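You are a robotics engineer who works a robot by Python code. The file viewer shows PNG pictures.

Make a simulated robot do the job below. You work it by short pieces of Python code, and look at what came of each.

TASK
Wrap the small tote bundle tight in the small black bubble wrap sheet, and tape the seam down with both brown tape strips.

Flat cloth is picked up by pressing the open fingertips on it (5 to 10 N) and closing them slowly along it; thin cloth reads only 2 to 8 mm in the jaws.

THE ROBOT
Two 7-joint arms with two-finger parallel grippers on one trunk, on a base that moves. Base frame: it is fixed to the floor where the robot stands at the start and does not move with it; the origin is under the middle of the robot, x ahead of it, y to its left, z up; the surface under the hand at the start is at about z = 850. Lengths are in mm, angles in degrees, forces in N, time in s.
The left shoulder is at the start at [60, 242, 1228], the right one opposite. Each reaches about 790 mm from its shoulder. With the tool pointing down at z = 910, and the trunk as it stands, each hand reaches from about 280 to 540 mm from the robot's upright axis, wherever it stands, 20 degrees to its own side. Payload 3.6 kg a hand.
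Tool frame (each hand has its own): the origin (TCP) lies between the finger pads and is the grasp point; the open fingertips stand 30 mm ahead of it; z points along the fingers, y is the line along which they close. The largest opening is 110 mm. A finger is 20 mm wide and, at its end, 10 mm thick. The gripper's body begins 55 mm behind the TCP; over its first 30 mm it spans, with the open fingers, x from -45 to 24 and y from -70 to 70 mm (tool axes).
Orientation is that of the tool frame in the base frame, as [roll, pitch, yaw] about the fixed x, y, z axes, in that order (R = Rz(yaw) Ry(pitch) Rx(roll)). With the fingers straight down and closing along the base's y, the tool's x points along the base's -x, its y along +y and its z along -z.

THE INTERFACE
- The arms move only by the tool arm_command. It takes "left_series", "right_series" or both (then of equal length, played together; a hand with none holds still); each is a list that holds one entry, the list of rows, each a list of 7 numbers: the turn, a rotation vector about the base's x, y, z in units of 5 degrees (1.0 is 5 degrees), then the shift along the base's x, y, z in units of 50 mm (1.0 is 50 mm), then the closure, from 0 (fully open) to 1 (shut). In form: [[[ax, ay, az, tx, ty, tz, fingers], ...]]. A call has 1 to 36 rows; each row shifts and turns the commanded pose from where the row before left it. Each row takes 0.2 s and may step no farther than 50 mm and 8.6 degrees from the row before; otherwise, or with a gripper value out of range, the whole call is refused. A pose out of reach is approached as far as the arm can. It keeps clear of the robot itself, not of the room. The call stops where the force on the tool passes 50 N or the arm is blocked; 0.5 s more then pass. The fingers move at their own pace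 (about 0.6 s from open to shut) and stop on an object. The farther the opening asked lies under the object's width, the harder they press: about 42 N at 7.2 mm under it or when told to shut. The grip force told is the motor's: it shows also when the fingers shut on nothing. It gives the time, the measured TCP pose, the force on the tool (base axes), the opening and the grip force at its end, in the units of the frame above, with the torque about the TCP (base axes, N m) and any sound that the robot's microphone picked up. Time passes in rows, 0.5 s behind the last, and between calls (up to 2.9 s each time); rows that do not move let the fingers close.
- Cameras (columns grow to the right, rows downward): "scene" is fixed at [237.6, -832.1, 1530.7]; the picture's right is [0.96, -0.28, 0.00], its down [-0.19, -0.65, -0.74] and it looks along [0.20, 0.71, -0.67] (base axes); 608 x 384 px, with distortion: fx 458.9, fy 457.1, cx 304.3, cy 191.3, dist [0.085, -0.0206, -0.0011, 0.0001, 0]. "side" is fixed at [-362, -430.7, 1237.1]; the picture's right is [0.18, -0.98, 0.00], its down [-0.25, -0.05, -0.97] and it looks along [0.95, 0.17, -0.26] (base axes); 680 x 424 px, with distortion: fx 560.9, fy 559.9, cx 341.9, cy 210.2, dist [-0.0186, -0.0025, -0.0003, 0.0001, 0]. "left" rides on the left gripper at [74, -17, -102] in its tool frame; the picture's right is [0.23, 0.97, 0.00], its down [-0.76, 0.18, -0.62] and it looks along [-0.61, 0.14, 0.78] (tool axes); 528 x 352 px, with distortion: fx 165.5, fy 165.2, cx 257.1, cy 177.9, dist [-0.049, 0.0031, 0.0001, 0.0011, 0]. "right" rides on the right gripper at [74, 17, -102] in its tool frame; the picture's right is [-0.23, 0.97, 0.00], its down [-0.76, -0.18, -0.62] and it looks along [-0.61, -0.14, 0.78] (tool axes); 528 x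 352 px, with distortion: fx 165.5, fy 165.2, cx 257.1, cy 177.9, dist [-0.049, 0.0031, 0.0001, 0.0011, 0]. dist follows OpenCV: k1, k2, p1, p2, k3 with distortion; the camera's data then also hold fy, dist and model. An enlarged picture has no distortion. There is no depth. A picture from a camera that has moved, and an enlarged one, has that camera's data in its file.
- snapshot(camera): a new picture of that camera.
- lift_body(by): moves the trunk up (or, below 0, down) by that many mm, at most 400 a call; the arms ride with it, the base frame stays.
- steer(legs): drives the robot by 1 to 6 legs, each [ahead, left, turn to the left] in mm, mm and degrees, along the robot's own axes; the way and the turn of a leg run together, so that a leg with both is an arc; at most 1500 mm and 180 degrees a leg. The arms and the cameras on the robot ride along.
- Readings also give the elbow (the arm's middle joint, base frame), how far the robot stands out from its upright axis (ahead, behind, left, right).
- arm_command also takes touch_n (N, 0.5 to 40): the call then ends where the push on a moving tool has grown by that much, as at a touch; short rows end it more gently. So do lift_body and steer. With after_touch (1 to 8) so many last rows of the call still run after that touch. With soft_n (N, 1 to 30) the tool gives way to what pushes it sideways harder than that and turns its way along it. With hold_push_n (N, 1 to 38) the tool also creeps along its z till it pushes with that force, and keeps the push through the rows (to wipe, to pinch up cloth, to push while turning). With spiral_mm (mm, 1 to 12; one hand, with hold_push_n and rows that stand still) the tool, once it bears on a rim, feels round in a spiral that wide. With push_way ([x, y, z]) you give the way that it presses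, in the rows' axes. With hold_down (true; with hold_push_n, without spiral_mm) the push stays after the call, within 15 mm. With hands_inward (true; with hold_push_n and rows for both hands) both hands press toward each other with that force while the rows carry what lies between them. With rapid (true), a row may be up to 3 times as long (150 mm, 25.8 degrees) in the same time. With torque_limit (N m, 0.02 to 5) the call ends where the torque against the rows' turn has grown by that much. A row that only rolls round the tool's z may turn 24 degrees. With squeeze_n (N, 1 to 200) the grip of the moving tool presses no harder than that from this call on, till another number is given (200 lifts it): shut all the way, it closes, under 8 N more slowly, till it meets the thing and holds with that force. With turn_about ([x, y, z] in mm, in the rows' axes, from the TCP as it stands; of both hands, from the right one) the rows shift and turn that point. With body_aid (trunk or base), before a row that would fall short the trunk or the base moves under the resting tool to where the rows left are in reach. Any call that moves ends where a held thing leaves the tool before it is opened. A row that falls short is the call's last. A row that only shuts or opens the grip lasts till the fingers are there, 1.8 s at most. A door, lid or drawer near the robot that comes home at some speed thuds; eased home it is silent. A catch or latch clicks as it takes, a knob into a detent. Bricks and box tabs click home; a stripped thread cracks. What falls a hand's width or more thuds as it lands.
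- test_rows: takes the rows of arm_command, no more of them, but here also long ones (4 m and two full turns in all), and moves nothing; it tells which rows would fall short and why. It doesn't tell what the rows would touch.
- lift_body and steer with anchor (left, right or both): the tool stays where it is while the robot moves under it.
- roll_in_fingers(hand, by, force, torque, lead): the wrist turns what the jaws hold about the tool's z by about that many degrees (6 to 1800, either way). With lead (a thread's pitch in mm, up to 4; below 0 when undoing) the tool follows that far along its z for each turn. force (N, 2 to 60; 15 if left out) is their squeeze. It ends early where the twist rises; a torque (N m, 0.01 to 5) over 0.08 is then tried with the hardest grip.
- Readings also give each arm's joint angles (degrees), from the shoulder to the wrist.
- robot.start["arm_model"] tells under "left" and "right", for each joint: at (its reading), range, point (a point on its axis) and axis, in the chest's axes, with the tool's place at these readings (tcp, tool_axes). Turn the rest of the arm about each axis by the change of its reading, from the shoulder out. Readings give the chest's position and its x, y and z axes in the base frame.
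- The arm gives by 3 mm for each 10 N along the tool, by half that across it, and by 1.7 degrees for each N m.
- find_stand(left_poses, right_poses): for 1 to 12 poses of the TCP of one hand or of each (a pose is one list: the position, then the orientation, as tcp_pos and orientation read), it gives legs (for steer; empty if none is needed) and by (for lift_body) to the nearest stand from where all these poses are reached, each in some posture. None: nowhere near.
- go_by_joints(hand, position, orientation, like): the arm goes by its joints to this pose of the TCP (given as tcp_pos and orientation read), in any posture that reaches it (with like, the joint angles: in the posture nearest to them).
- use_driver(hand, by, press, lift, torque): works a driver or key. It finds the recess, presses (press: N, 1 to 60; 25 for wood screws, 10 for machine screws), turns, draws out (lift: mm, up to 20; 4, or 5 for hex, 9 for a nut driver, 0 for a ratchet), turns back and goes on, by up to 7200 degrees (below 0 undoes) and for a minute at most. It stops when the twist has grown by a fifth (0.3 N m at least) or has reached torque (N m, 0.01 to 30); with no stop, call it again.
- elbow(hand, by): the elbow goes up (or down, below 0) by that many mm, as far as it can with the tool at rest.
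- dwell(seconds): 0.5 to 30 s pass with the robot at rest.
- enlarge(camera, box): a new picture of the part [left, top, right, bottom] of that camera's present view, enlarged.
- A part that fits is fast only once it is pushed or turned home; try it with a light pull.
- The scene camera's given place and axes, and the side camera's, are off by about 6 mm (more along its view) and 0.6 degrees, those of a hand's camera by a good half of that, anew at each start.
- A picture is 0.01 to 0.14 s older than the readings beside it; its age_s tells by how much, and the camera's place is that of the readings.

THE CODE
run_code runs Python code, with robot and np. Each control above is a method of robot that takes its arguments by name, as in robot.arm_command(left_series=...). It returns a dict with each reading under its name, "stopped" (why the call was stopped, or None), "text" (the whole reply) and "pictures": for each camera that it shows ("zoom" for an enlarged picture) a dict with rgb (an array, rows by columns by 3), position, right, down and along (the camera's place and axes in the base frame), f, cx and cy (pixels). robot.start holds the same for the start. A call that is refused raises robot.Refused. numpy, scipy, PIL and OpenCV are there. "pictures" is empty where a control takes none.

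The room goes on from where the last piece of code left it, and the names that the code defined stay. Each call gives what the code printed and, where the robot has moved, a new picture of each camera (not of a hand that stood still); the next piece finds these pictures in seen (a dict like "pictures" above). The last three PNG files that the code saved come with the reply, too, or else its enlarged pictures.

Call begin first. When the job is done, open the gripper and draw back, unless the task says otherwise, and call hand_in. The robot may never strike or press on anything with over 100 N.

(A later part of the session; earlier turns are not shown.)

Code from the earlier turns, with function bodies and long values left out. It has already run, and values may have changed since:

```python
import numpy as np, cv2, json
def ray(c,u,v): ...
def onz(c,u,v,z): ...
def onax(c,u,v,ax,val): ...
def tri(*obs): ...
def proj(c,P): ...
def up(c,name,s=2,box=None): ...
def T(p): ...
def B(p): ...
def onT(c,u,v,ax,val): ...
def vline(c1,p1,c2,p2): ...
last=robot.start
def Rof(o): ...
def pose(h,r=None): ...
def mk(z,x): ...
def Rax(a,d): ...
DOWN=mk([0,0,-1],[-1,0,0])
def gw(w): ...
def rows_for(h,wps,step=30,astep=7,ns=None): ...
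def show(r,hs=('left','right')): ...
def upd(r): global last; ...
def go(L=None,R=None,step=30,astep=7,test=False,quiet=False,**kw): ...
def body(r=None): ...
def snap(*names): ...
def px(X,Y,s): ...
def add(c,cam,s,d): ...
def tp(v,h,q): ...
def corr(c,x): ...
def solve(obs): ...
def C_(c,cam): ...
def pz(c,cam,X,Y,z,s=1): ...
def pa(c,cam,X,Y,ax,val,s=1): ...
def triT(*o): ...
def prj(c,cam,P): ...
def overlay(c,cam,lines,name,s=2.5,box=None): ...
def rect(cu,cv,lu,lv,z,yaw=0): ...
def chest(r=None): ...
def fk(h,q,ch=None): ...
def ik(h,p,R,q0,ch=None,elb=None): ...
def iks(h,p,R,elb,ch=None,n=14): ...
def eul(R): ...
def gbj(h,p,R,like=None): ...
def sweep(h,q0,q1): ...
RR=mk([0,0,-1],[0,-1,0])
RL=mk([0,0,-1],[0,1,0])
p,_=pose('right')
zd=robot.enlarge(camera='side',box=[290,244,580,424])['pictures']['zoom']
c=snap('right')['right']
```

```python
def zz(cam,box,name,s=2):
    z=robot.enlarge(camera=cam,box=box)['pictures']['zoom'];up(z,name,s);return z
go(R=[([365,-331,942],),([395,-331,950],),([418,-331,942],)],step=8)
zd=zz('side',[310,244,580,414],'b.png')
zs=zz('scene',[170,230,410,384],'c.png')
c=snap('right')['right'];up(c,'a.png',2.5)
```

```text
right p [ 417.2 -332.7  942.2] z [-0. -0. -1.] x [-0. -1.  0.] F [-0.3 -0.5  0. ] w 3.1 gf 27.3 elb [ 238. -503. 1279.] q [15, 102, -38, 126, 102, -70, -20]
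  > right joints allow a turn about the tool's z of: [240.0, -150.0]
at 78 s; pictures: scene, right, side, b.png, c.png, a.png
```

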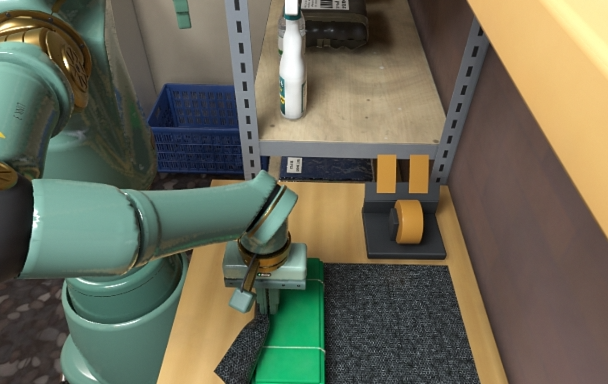

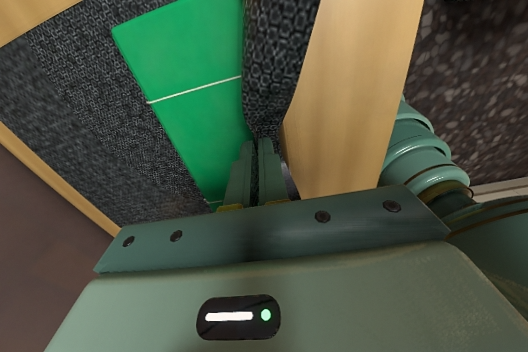

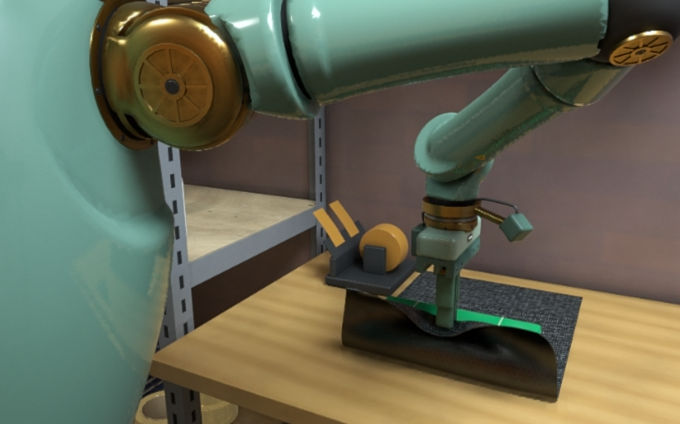

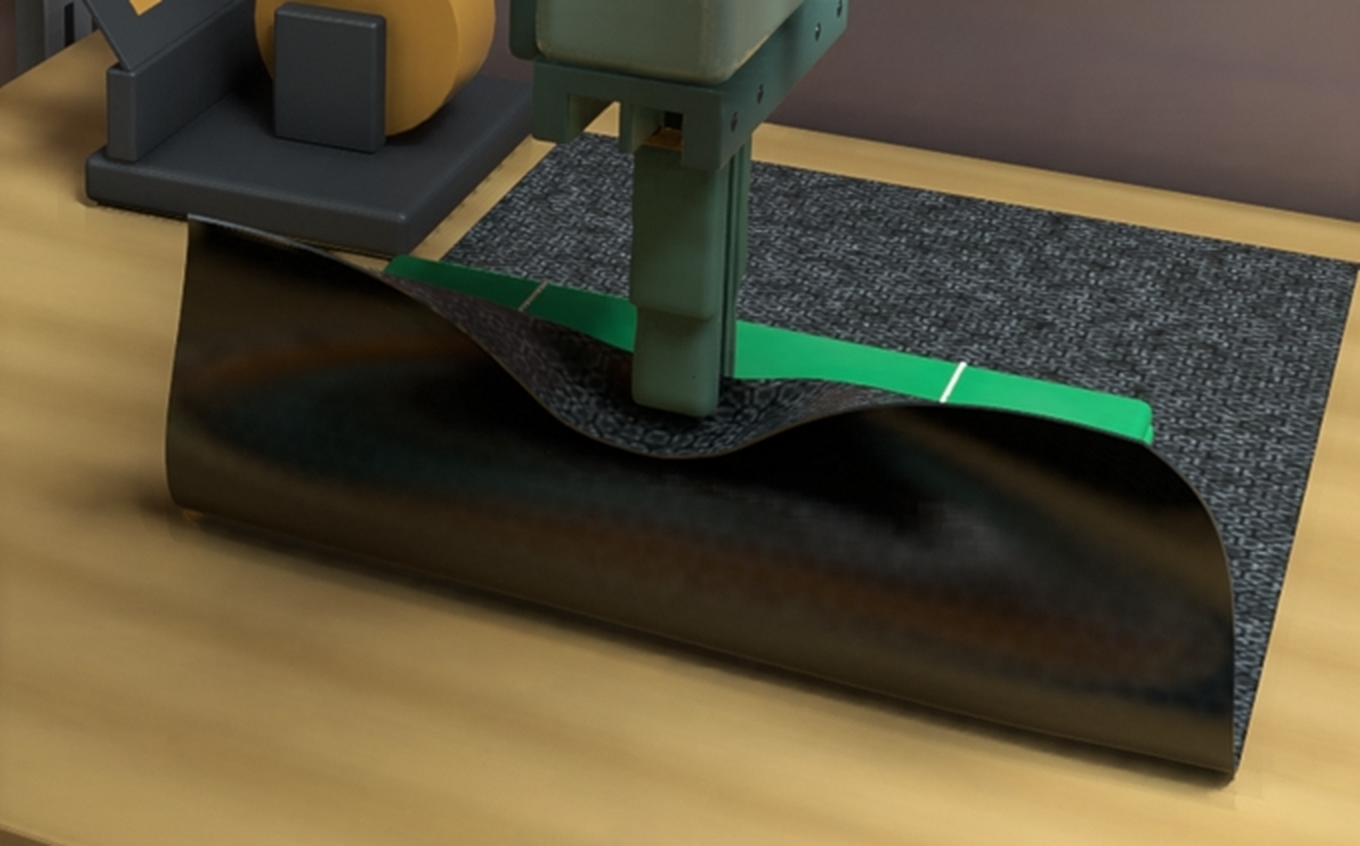

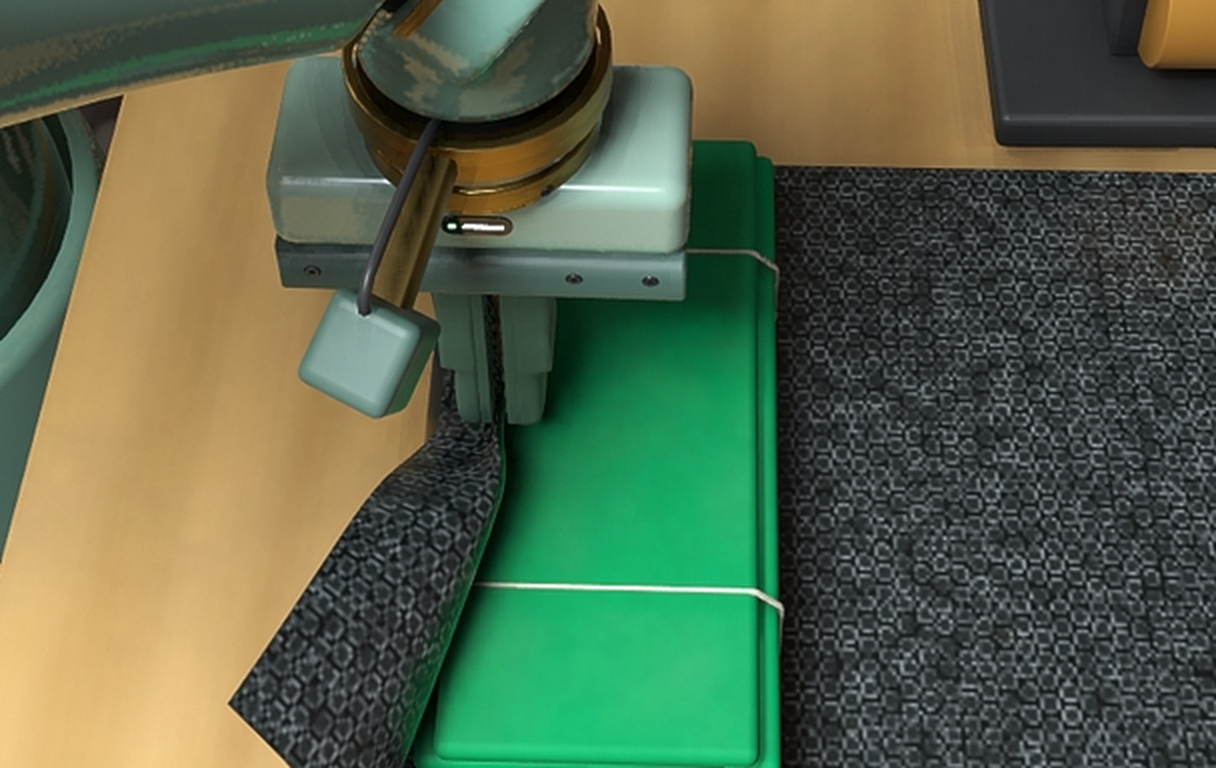

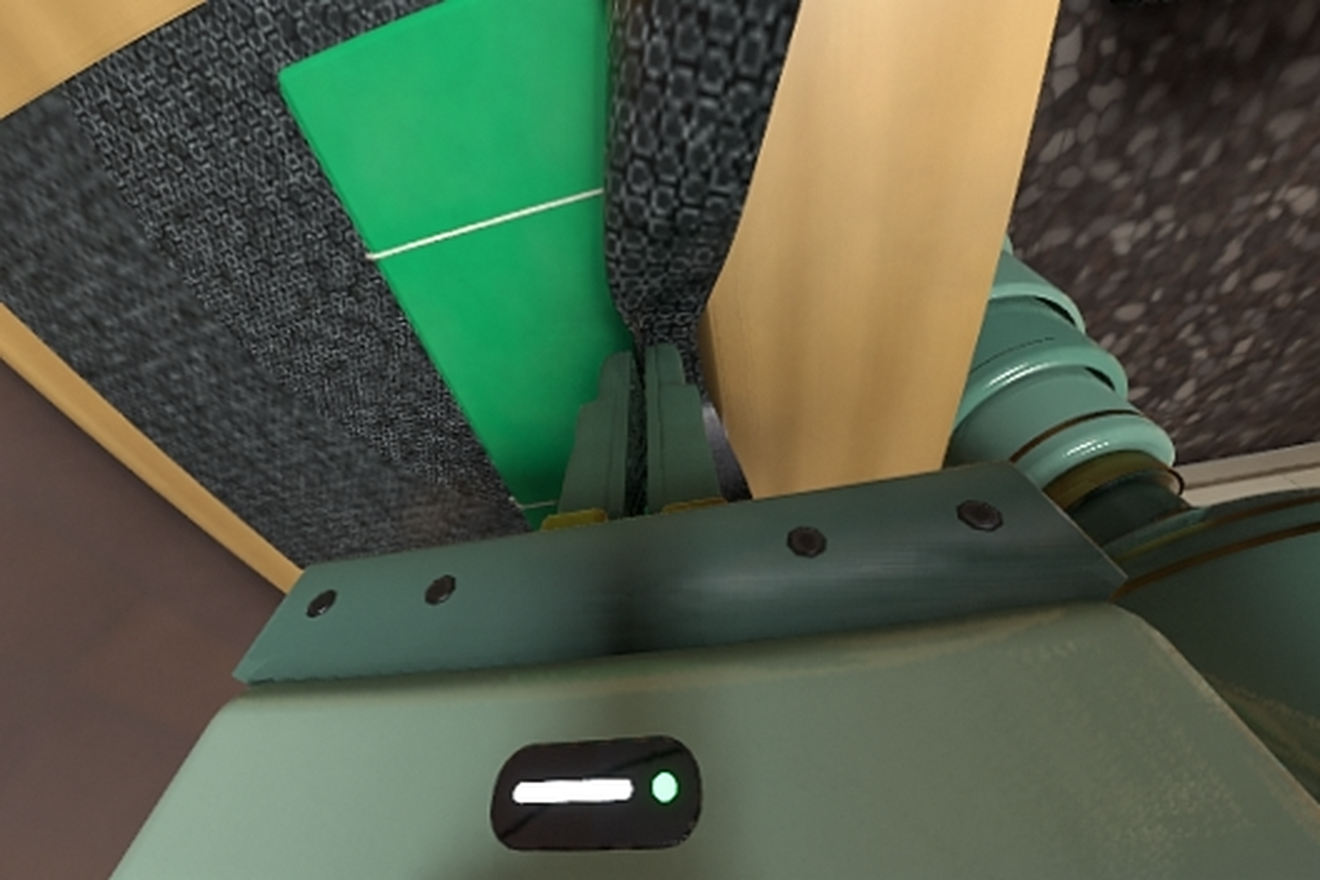

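```python
go(R=[([400,-331,954],),([403,-331,980],),([415,-331,1012],)],step=5)
zd=zz('side',[310,224,580,394],'b.png')
zs=zz('scene',[170,230,410,384],'c.png')
c=snap('right')['right'];up(c,'a.png',2)
```

```text
right p [ 414.4 -330.9 1012.4] z [-0. -0. -1.] x [-0. -1.  0.] F [ 0.9  0.5 -0.5] w 3.1 gf 27.9 elb [ 221. -490. 1342.] q [19, 113, -34, 130, 116, -72, -24]
  > right joints allow a turn about the tool's z of: [230.0, -150.0]
at 82 s; pictures: scene, right, side, b.png, c.png, a.png
```

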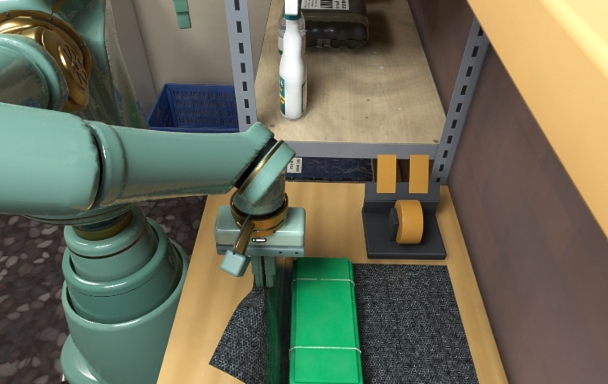

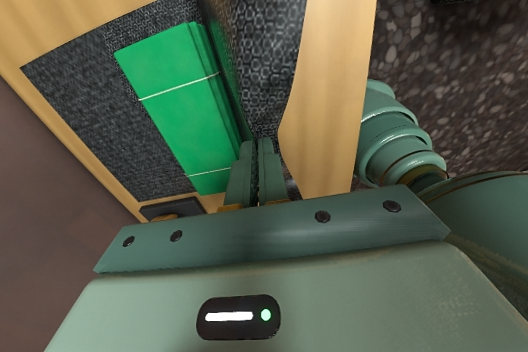

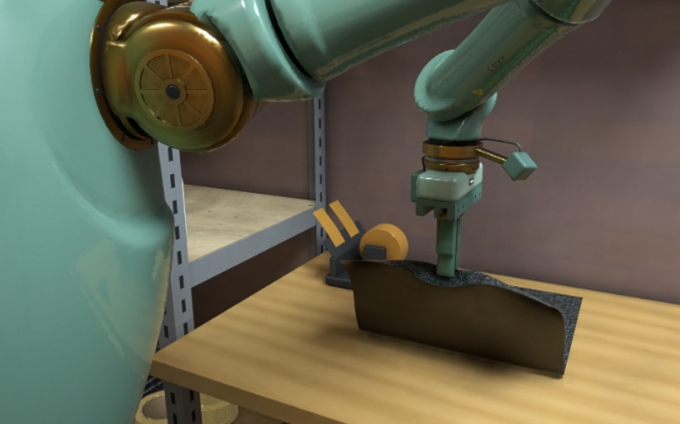

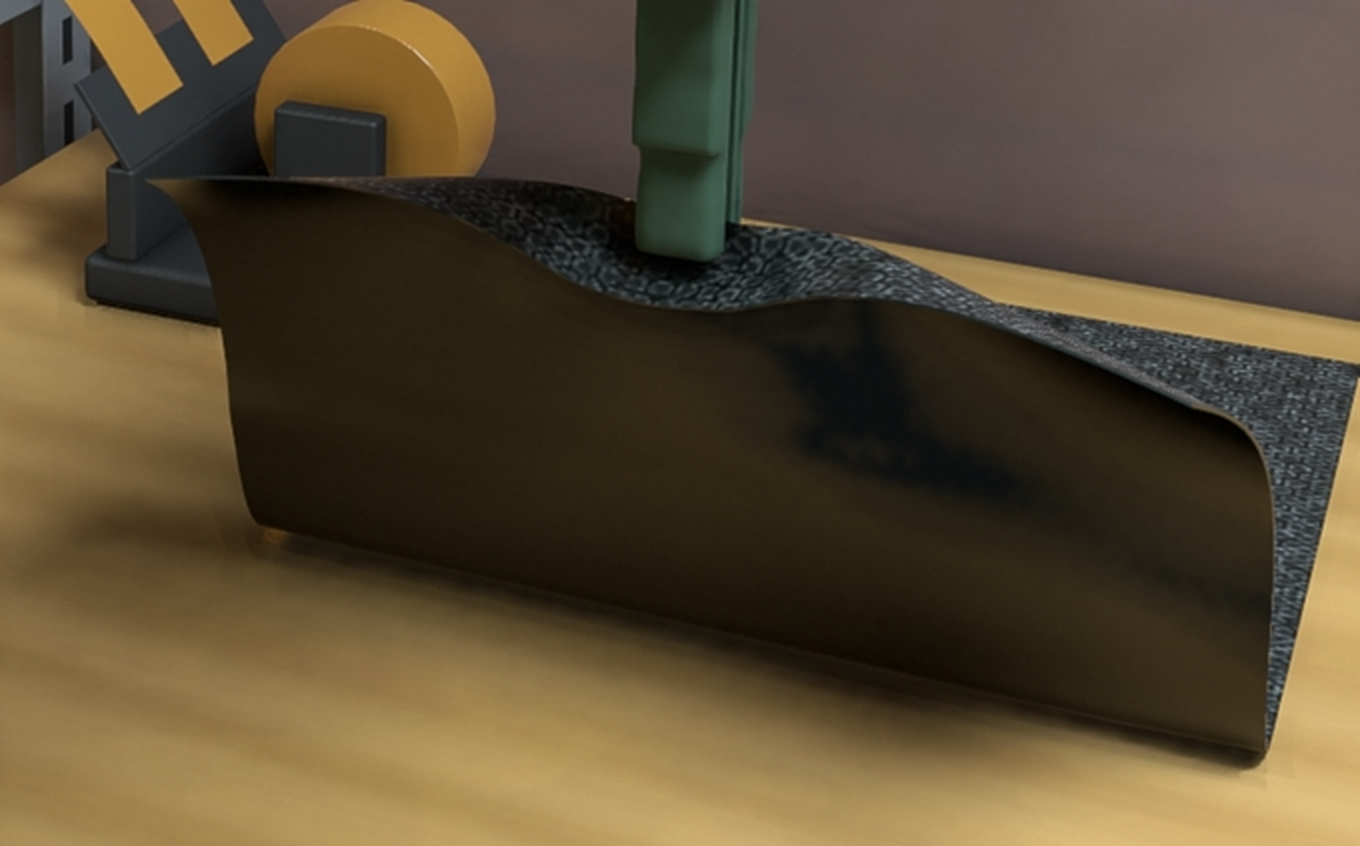

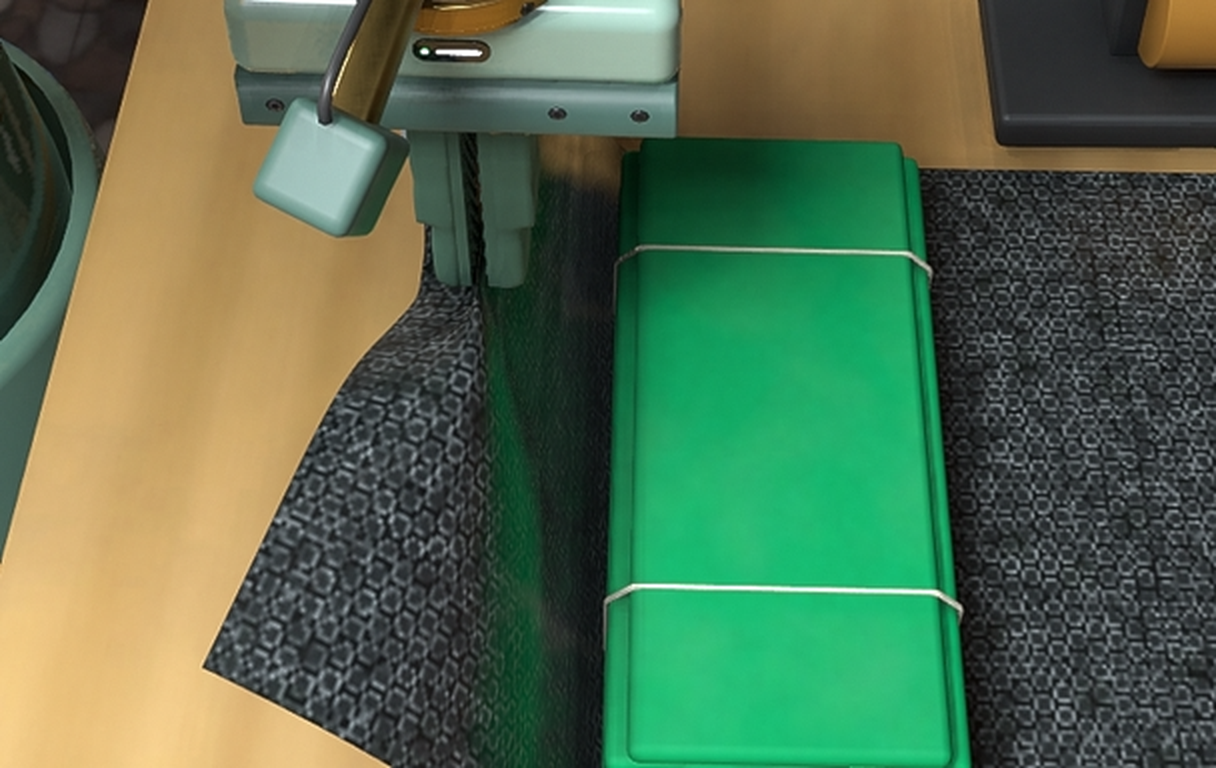

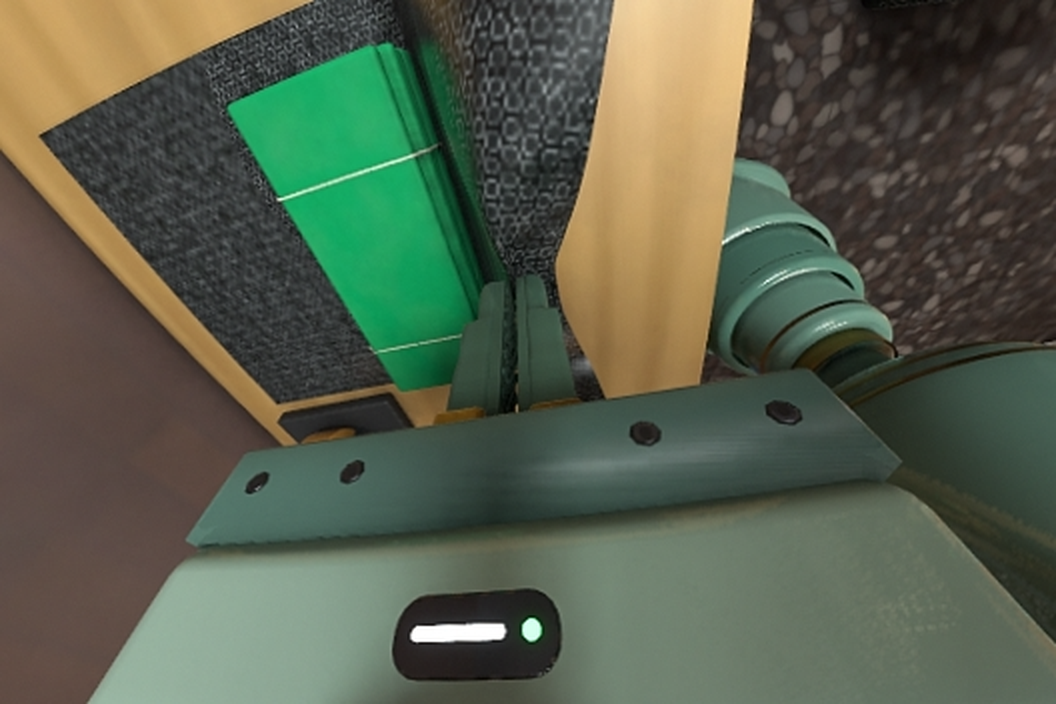

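```python
print('top',[pz(zs,'scene',*q,899,2) for q in [(643,139),(902,143),(950,762),(628,760)]])
go(R=[([450,-331,995],),([490,-331,970],),([518,-331,938],)],step=8)
zd=zz('side',[310,224,580,394],'a.png',1.5)
go(R=[(None,None,gw(30),4),(None,None,None,2)])
go(R=[([535,-331,1010],)],step=10)
zd=zz('side',[310,224,580,394],'b.png',1.5)
zs=zz('scene',[190,230,430,384],'c.png',1.5)
```

```text
top [array([ 455., -220.,  899.]), array([ 544.4, -218.2,  899. ]), array([ 549.8, -435. ,  899. ]), array([ 460.8, -437.8,  899. ])]
right p [ 519.9 -329.   937.9] z [-0. -0. -1.] x [-0. -1.  0.] F [-0.2 -1.1  2.1] w 3.1 gf 27.9 elb [ 269. -475. 1134.] q [20, 72, -18, 104, 108, -112, -18]
  > right joints allow a turn about the tool's z of: [190.0, -160.0]
right p [ 519.7 -330.1  936.9] z [-0. -0. -1.] x [-0. -1.  0.] F [-0.4 -0.2  0.6] w 30.4 gf 0.1 elb [ 271. -476. 1130.] q [20, 72, -18, 103, 108, -112, -18]
  > right joints allow a turn about the tool's z of: [190.0, -160.0]
right p [ 533.  -330.7 1009.4] z [-0.   -0.01 -1.  ] x [-0.   -1.    0.01] F [ 0.6 -1.   0.3] w 30.4 gf 0.0 elb [ 289. -475. 1158.] q [35, 74, -23, 102, 121, -124, -10]
  > right joints allow a turn about the tool's z of: [190.0, -180.0]
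at 90 s; pictures: scene, right, side, a.png, b.png, c.png
```

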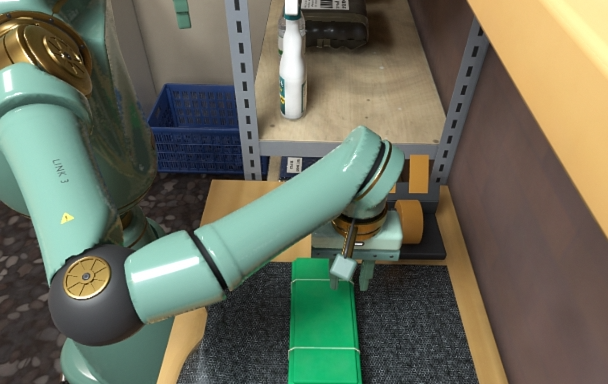

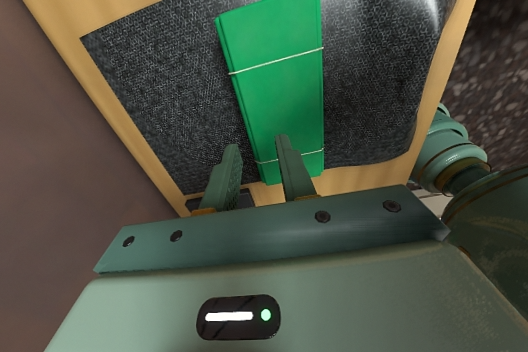

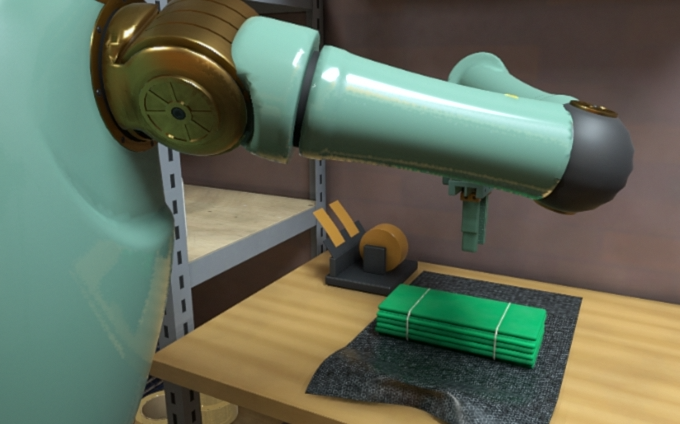

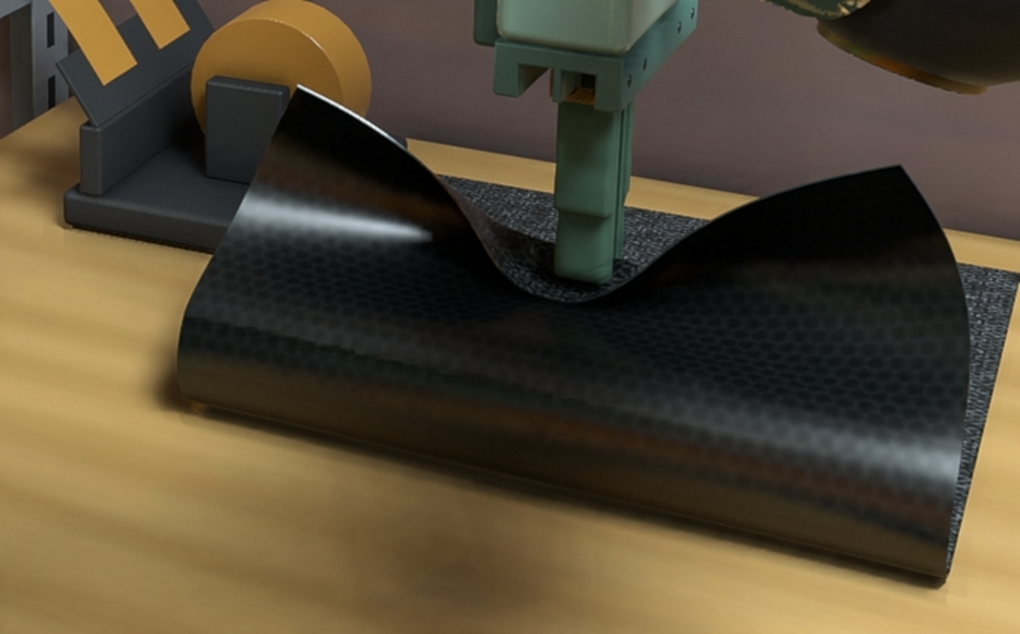

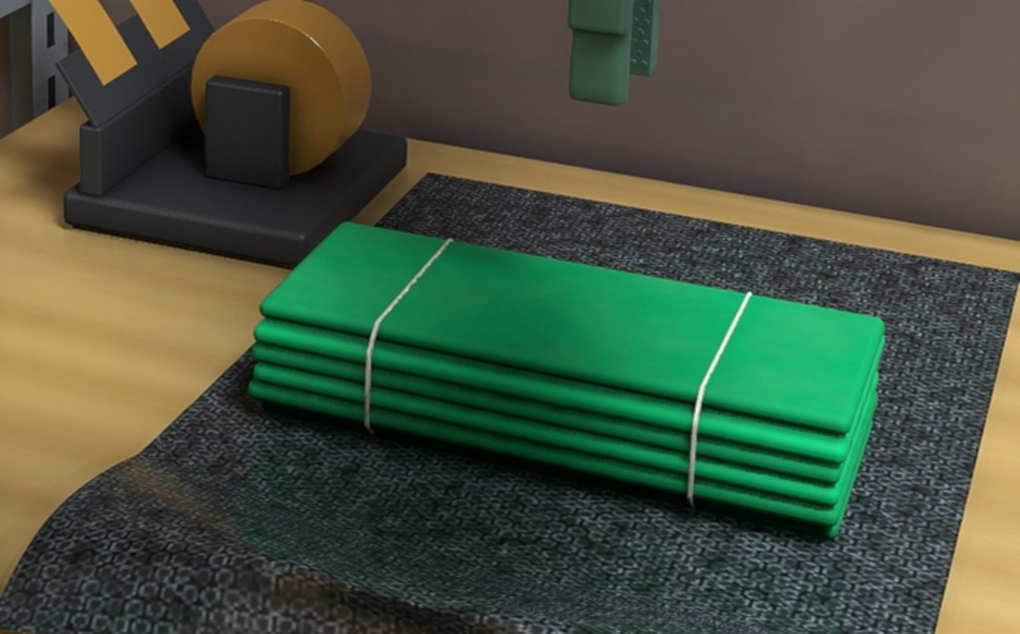

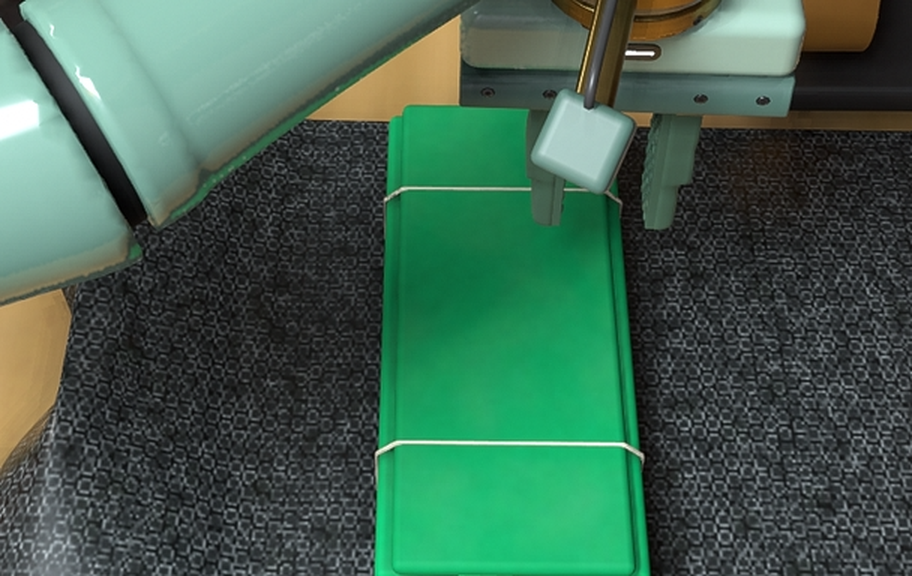

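```python
z1_=zz('side',[290,300,510,424],'a.png',1.5)
r=upd(robot.dwell(seconds=8))
go(R=[([420,-420,1000],RR)])
z2_=zz('side',[290,300,510,424],'b.png',1.5)
c=snap('right')['right'];up(c,'c.png',2)
```

```text
right p [ 420.2 -418.1  999.3] z [ 0.  0. -1.] x [ 0. -1. -0.] F [-0.6 -0.9 -0.2] w 30.4 gf 0.2 elb [ 190. -495. 1353.] q [28, 118, -52, 118, 120, -64, -48]
  > right joints allow a turn about the tool's z of: [270.0, -130.0]
at 99 s; pictures: scene, right, side, a.png, b.png, c.png
```

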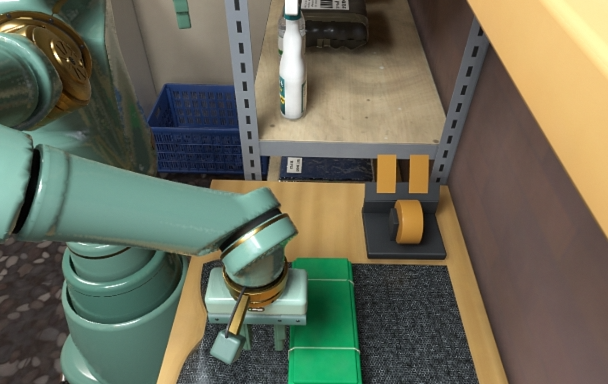

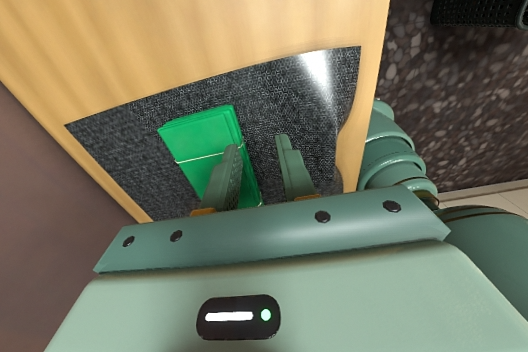

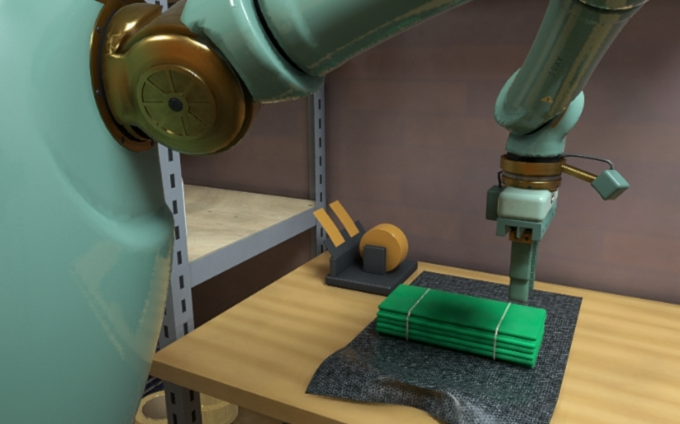

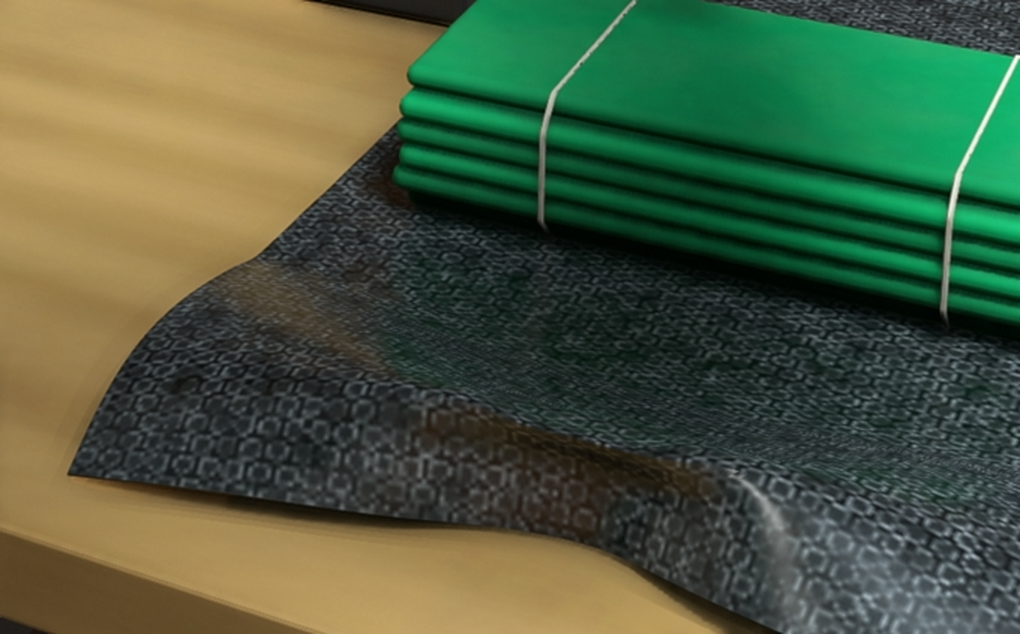

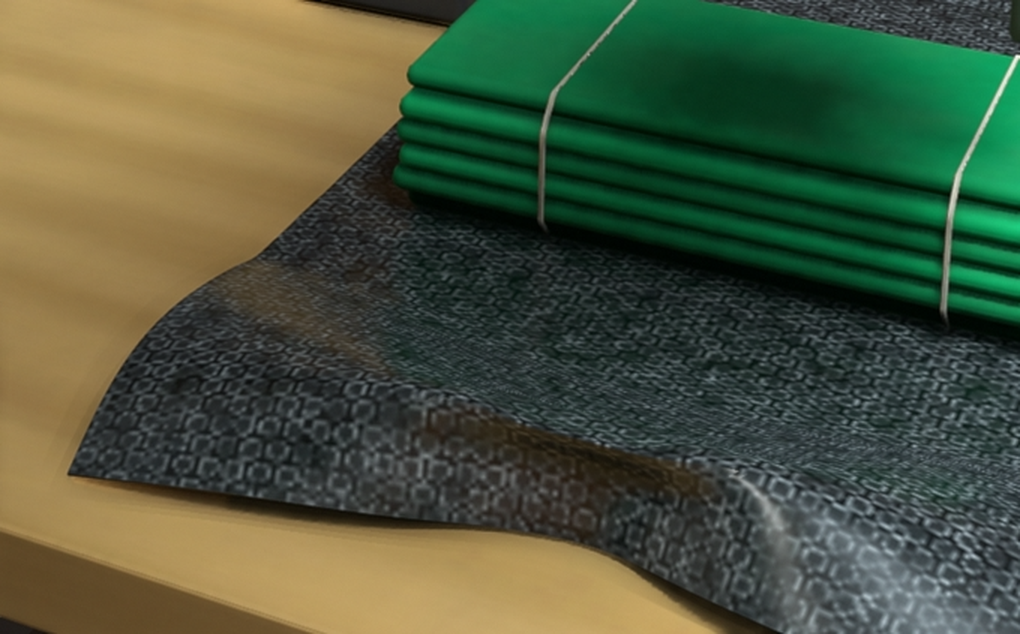

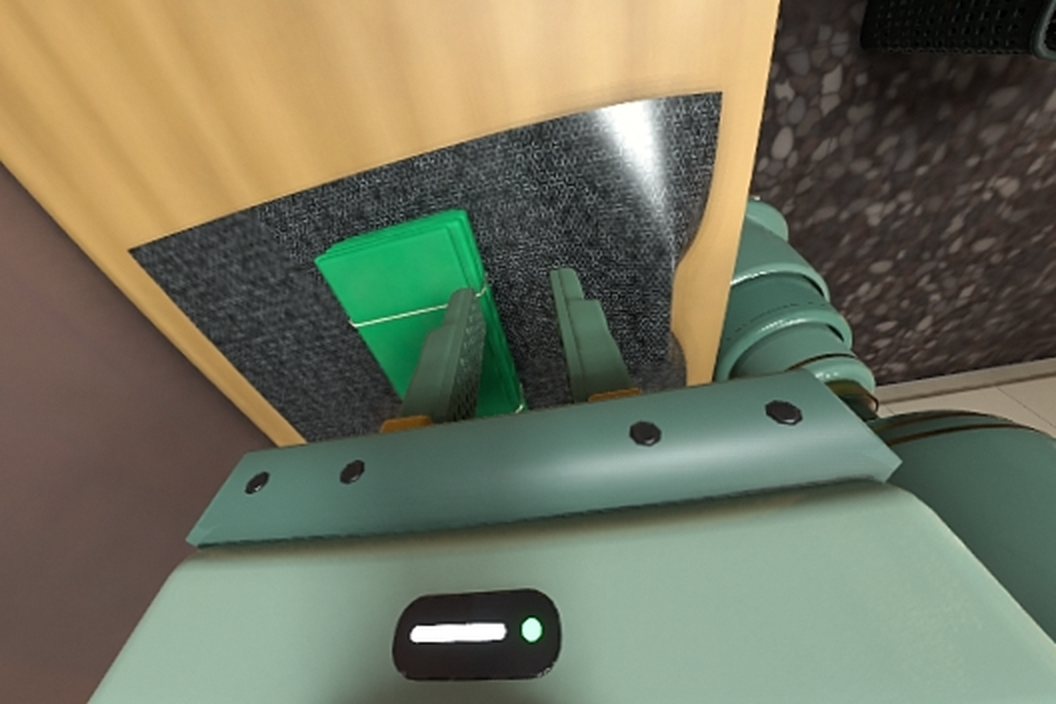

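```python
c=snap('right')['right']
print('sheet R corners',pz(c,'right',722,92,852,2),pz(c,'right',129,250,852,2))
go(R=[([400,-200,1080],Rax('z',17.6)@RR,0.)])
d=B([-80,0,0])
r=upd(robot.steer(legs=[[float(d[0]),float(d[1]),0],[0,0,-17.6]]));show(r);body()
```

```text
sheet R corners [ 283.2 -468.3  852. ] [ 728.2 -468.   852. ]
right p [ 399.  -200.6 1082. ] z [-0. -0. -1.] x [ 0.3  -0.95  0.  ] F [ 0.2 -0.8 -1.1] w 109.9 gf 0.1 elb [ 281. -439. 1389.] q [-9, 123, 13, 138, 130, -76, -17]
  > right joints allow a turn about the tool's z of: [210.0, -170.0]
left p [ 176.9   24.5 1218.2] z [-0. -0. -1.] x [-1. -0.  0.] F [ 0.2 -0.3  0.4] w 110.2 gf 0.0 elb [ 187.  309. 1452.] q [144, 18, -95, 122, 162, -92, 124]
right p [ 240.5 -313.4 1082.5] z [ 0.  0. -1.] x [ 0. -1.  0.] F [-0.4 -0.  -0.3] w 109.9 gf 0.1 elb [  54. -501. 1390.] q [-9, 122, 13, 138, 130, -76, -17]
base [-76.9   2. ] head 0.0 chest [ -39.9    0.  1229.8] [0.9477, -0.299, -0.1115] travel [-344.0, 419.0] out [390.0, 313.0, 369.0, 579.0]
at 103 s; pictures: scene, right, left, side
```

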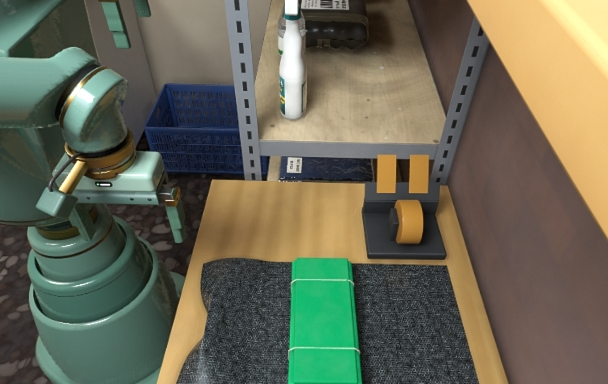

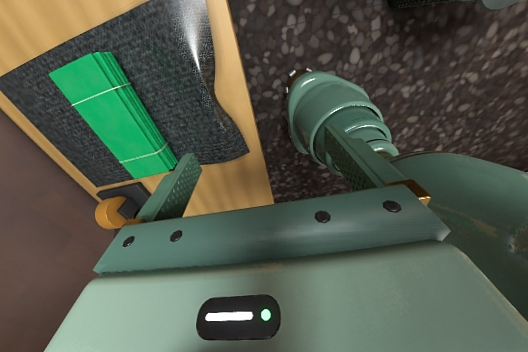

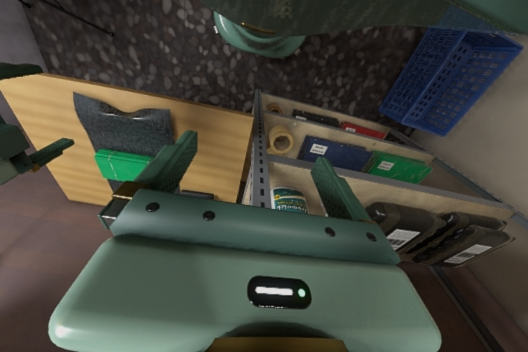

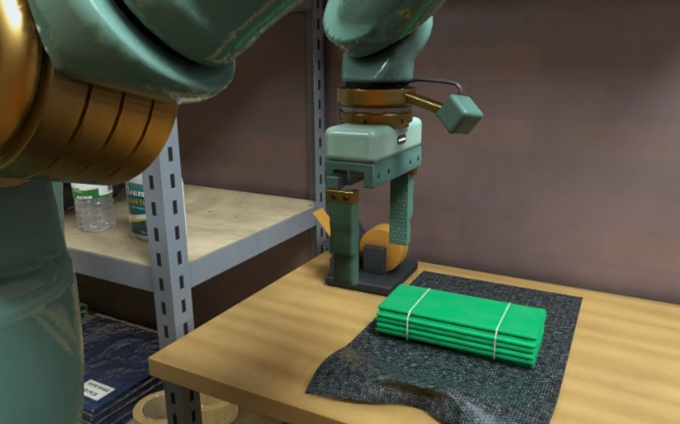

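```python
c=snap('right')['right']
print('basket',pz(c,'right',388,3,0),pz(c,'right',470,8,300),pz(c,'right',470,8,450))
r=upd(robot.steer(legs=[[50,0,0],[0,-380,0]]));show(r);body()
```

```text
basket [-483.8 -452.8    0. ] [-647.7 -369.9  300. ] [-499.  -371.6  450. ]
left p [ 227.4 -355.1 1218.2] z [-0. -0. -1.] x [-1. -0.  0.] F [-0.1 -0.7  0.4] w 110.2 gf 0.1 elb [ 238.  -68. 1454.] q [144, 18, -95, 122, 162, -92, 124]
right p [ 291.6 -691.3 1082.9] z [ 0.  0. -1.] x [ 0. -1.  0.] F [ 0.4 -0.4  0.6] w 109.9 gf 0.0 elb [ 103. -881. 1388.] q [-9, 123, 13, 138, 130, -76, -17]
base [ -32.  -378.3] head 0.3 chest [  10.2 -381.6 1230.3] [0.9479, -0.2985, -0.1115] travel [-344.0, 419.0] out [390.0, 318.0, 368.0, 580.0]
at 108 s; pictures: scene, right, left, side
```

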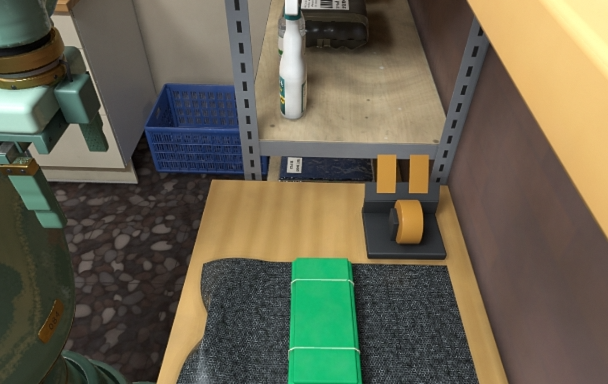

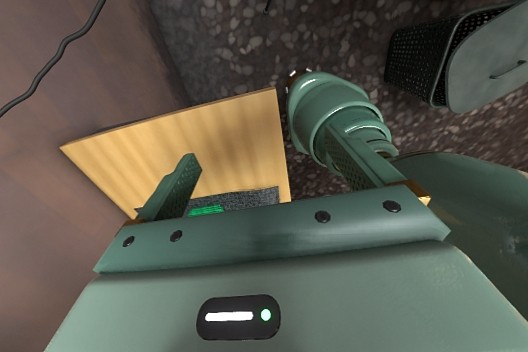

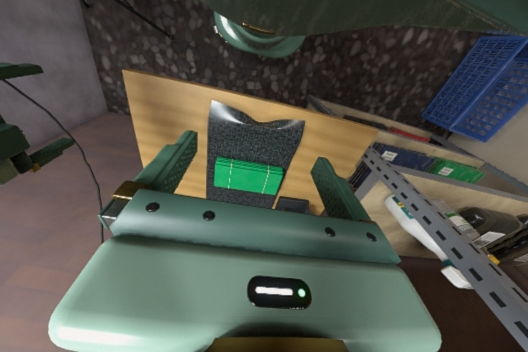

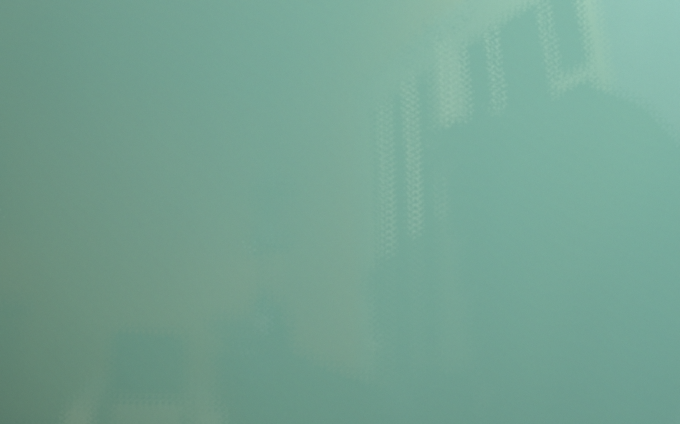

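```python
def clr(q=None,ch=None):
    q=last['left_joint angles'] if q is None else q
    tcp,R,p=fk('left',q,ch)
    P=np.concatenate([np.linspace(p[1],p[3],12),np.linspace(p[3],p[5],12),np.linspace(p[5],p[6],3)])
    d=np.hypot(np.maximum(0,np.maximum(328-P[:,0],P[:,0]-368)),np.maximum(0,np.maximum(33-P[:,1],P[:,1]-80)))
    return round(float(d.min()-55))
vc=-380;YAW=25
def Rc(h,phi,yaw=None):
    y=np.radians(YAW if yaw is None else yaw);s=1 if h=='left' else -1
    return Rax('v',phi)@mk([np.cos(y),-s*np.sin(y),0],[np.sin(y),s*np.cos(y),0])
cp,cR=chest()
for nm,du,p,phi in [('low',-60,[190,75,750],0),('clamp',-60,[223,75,877],0),('45',-60,[275,75,940],45),('stand',-60,[342,75,950],90),('end',30,[400,75,920],150)]:
    ch=(cp+[du,0,0],cR)
    for h,s in (('left',1),('right',-1)):
        for o in iks(h,[p[0],vc+s*p[1],p[2]],Rc(h,phi),p[2]+230,ch,n=10):
            if s*(o[2][1]-vc)>150: print(nm,h,o[0].round(0),o[2].round(0),clr(o[0],ch) if h=='left' else '')
```

```text
low right [  45.   12. -147.   83.  -11. -131.   94.] [ 144. -672.  972.] 
low right [  30.   25. -118.   83.   66.  101. -172.] [  73. -734.  954.] 
clamp left [  -9.   34.  -56.  115.   69.   43. -172.] [-86.  16. 962.] 306
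clamp left [ -29.   12.  -26.  115. -164.  -14.   75.] [-190.  -89.  963.] 307
clamp left [  64.   19. -147.  115.   -6. -137.   84.] [ 209.  -52. 1047.] 91
clamp right [  64.   19. -147.  115.   -5. -138.   84.] [ 211. -707. 1047.] 
clamp right [ -10.   33.  -55.  115.   68.   42. -172.] [ -89. -775.  961.] 
45 left [  87.   38. -124.  140.   22.  -81.   52.] [ 223.   35. 1170.] 50
45 left [  89.   37. -126.  140.  156.   81. -172.] [ 227.   31. 1176.] 46
45 left [  73.   44. -109.  140.  158.   81.  172.] [ 189.   56. 1121.] 84
45 right [  87.   38. -125.  140.   23.  -81.   53.] [ 226. -794. 1170.] 
45 right [  73.   43. -109.  140.  158.   82.  172.] [ 192. -816. 1120.] 
stand left [ 33.   8. -23. 109. 164. 149.  73.] [ 133. -105.  964.] 162
stand left [  86.   39.  -98.  109. -111.   66.  140.] [ 225.   34. 1180.] 38
stand left [ 87.  39. -98. 109. 105. -66.  -4.] [ 225.   34. 1180.] 38
stand right [  87.   39.  -98.  109. -111.   66.  141.] [ 228. -795. 1180.] 
stand right [ 33.   8. -24. 109. 164. 149.  74.] [ 134. -656.  963.] 
end left [  90.   15. -128.   62. -164. -105.  -22.] [ 363.  -82. 1175.] 60
end left [  84.   18. -114.   62.  -64.  108.   98.] [ 354.  -67. 1150.] 45
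at 108 s; pictures: none, as the robot has not moved
```

```python
def ikn(h,p,R,q0,elb=None):
    q,e,el=ik(h,np.array(p,float),R,np.array(q0,float),None,elb);print(h,q.round(0),'err',round(e,1),'elb',el.round(0),clr(q) if h=='left' else '');return q
go(R=[([380,-600,1040],RR)])
qR=ikn('right',[380,-600,1040],RR,[70,50,-80,110,110,-80,-20],1200)
sweep('right',last['right_joint angles'],qR)
go(L=[([300,-200,1080],RL)],test=True)
qL=ikn('left',[300,-200,1080],RL,[90,40,-90,110,120,-80,20],1260)
```

```text
right p [ 379.8 -599.8 1040. ] z [-0. -0. -1.] x [ 0. -1.  0.] F [ 0.4  0.5 -0.5] w 109.9 gf 0.0 elb [ 237. -810. 1369.] q [-45, 139, 41, 120, 126, -70, -8]
  > right joints allow a turn about the tool's z of: [190.0, -170.0]
right [  87.   53.  -78.  120.  127. -119.   17.] err 0.0 elb [ 240. -852. 1200.] 
0.0 [ 379. -599. 1040.] elb [ 238. -809. 1369.] wr [ 379. -599. 1230.]
0.17 [ 377. -734. 1081.] elb [ 146. -870. 1380.] wr [ 364. -716. 1269.]
0.33 [ 342. -802. 1077.] elb [  74. -912. 1335.] wr [ 330. -797. 1266.]
0.5 [ 324. -797. 1042.] elb [  52. -931. 1260.] wr [ 318. -820. 1230.]
0.67 [ 336. -739. 1014.] elb [  87. -926. 1193.] wr [ 339. -783. 1199.]
0.83 [ 359. -662. 1016.] elb [ 161. -898. 1168.] wr [ 370. -700. 1201.]
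1.0 [ 380. -600. 1040.] elb [ 240. -852. 1200.] wr [ 380. -600. 1230.]
every row is in reach
left [ 104.   50.  -89.  136.  134. -111.   32.] err 0.0 elb [ 249.   85. 1260.] 15
at 109 s; pictures: scene, right, side
```

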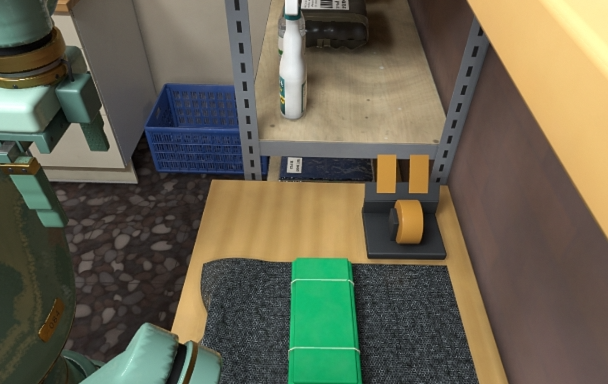

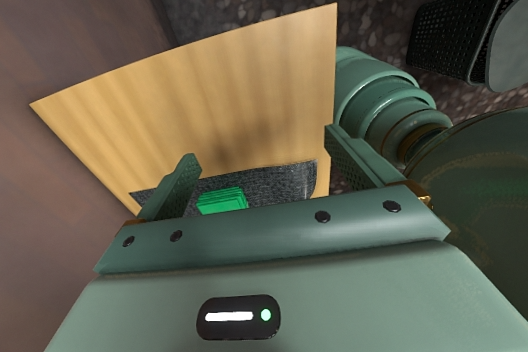

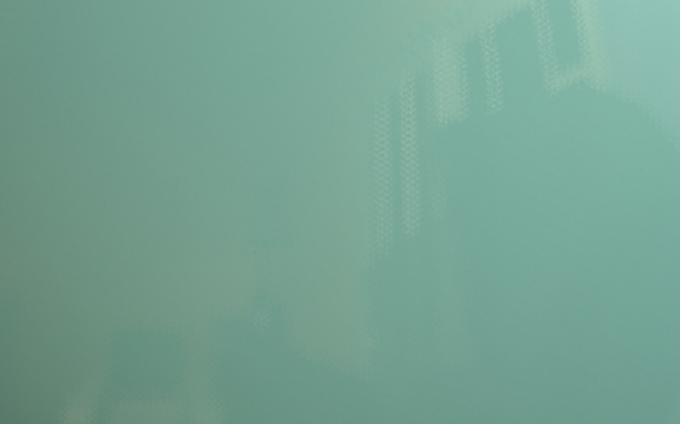

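```python
gbj('right',[380,-600,1040],RR,qR)
for p in ([240,-300,1160],[255,-260,1100]):
    go(L=[(p,Rax('z',-45 if p[2]>1150 else -90)@DOWN)]);print('clr',clr())
```

```text
STOPPED: stopped (right hand): the arm was blocked (forearm on something outside); the commanded pose is now the measured one
right p [ 337.5 -767.  1058.9] z [ 0.13  0.18 -0.98] x [-0.59 -0.78 -0.22] F [ 0.6 -0.2  0.8] w 109.9 gf 0.0 elb [  55. -935. 1245.] q [26, 94, -18, 124, 127, -93, 7]
  > the right forearm leant on something, up to 27 N
  > stops so far: 1
  > stopped (right hand): the arm was blocked (forearm on something outside); the commanded pose is now the measured one
left p [ 239.4 -297.3 1158.7] z [-0.  0. -1.] x [-0.71  0.71  0.01] F [-0.1  0.2  0.4] w 110.2 gf 0.2 elb [ 278.  -12. 1368.] q [127, 29, -89, 133, 151, -101, 89]
  > left joints allow a turn about the tool's z of: [290.0, -120.0]
  > stops so far: 1
clr 11
STOPPED: stopped in row 6 (left hand): the arm was blocked; the commanded pose is now the measured one
left p [ 246.2 -287.1 1122. ] z [-0.  0. -1.] x [-0.28  0.96  0.  ] F [ 0.6 -0.1  0.8] w 110.2 gf 0.1 elb [ 301.   -5. 1310.] q [115, 31, -85, 137, 145, -107, 67]
  > left joints allow a turn about the tool's z of: [270.0, -160.0]
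  > the left forearm leant on something, up to 48 N
  > hardest press of base, trunk or arm so far: 45 N
  > stops so far: 2
  > stopped in row 6 (left hand): the arm was blocked; the commanded pose is now the measured one
clr -10
at 116 s; hardest press of base, trunk or arm so far: 45 N; pictures: scene, right, left, side
```

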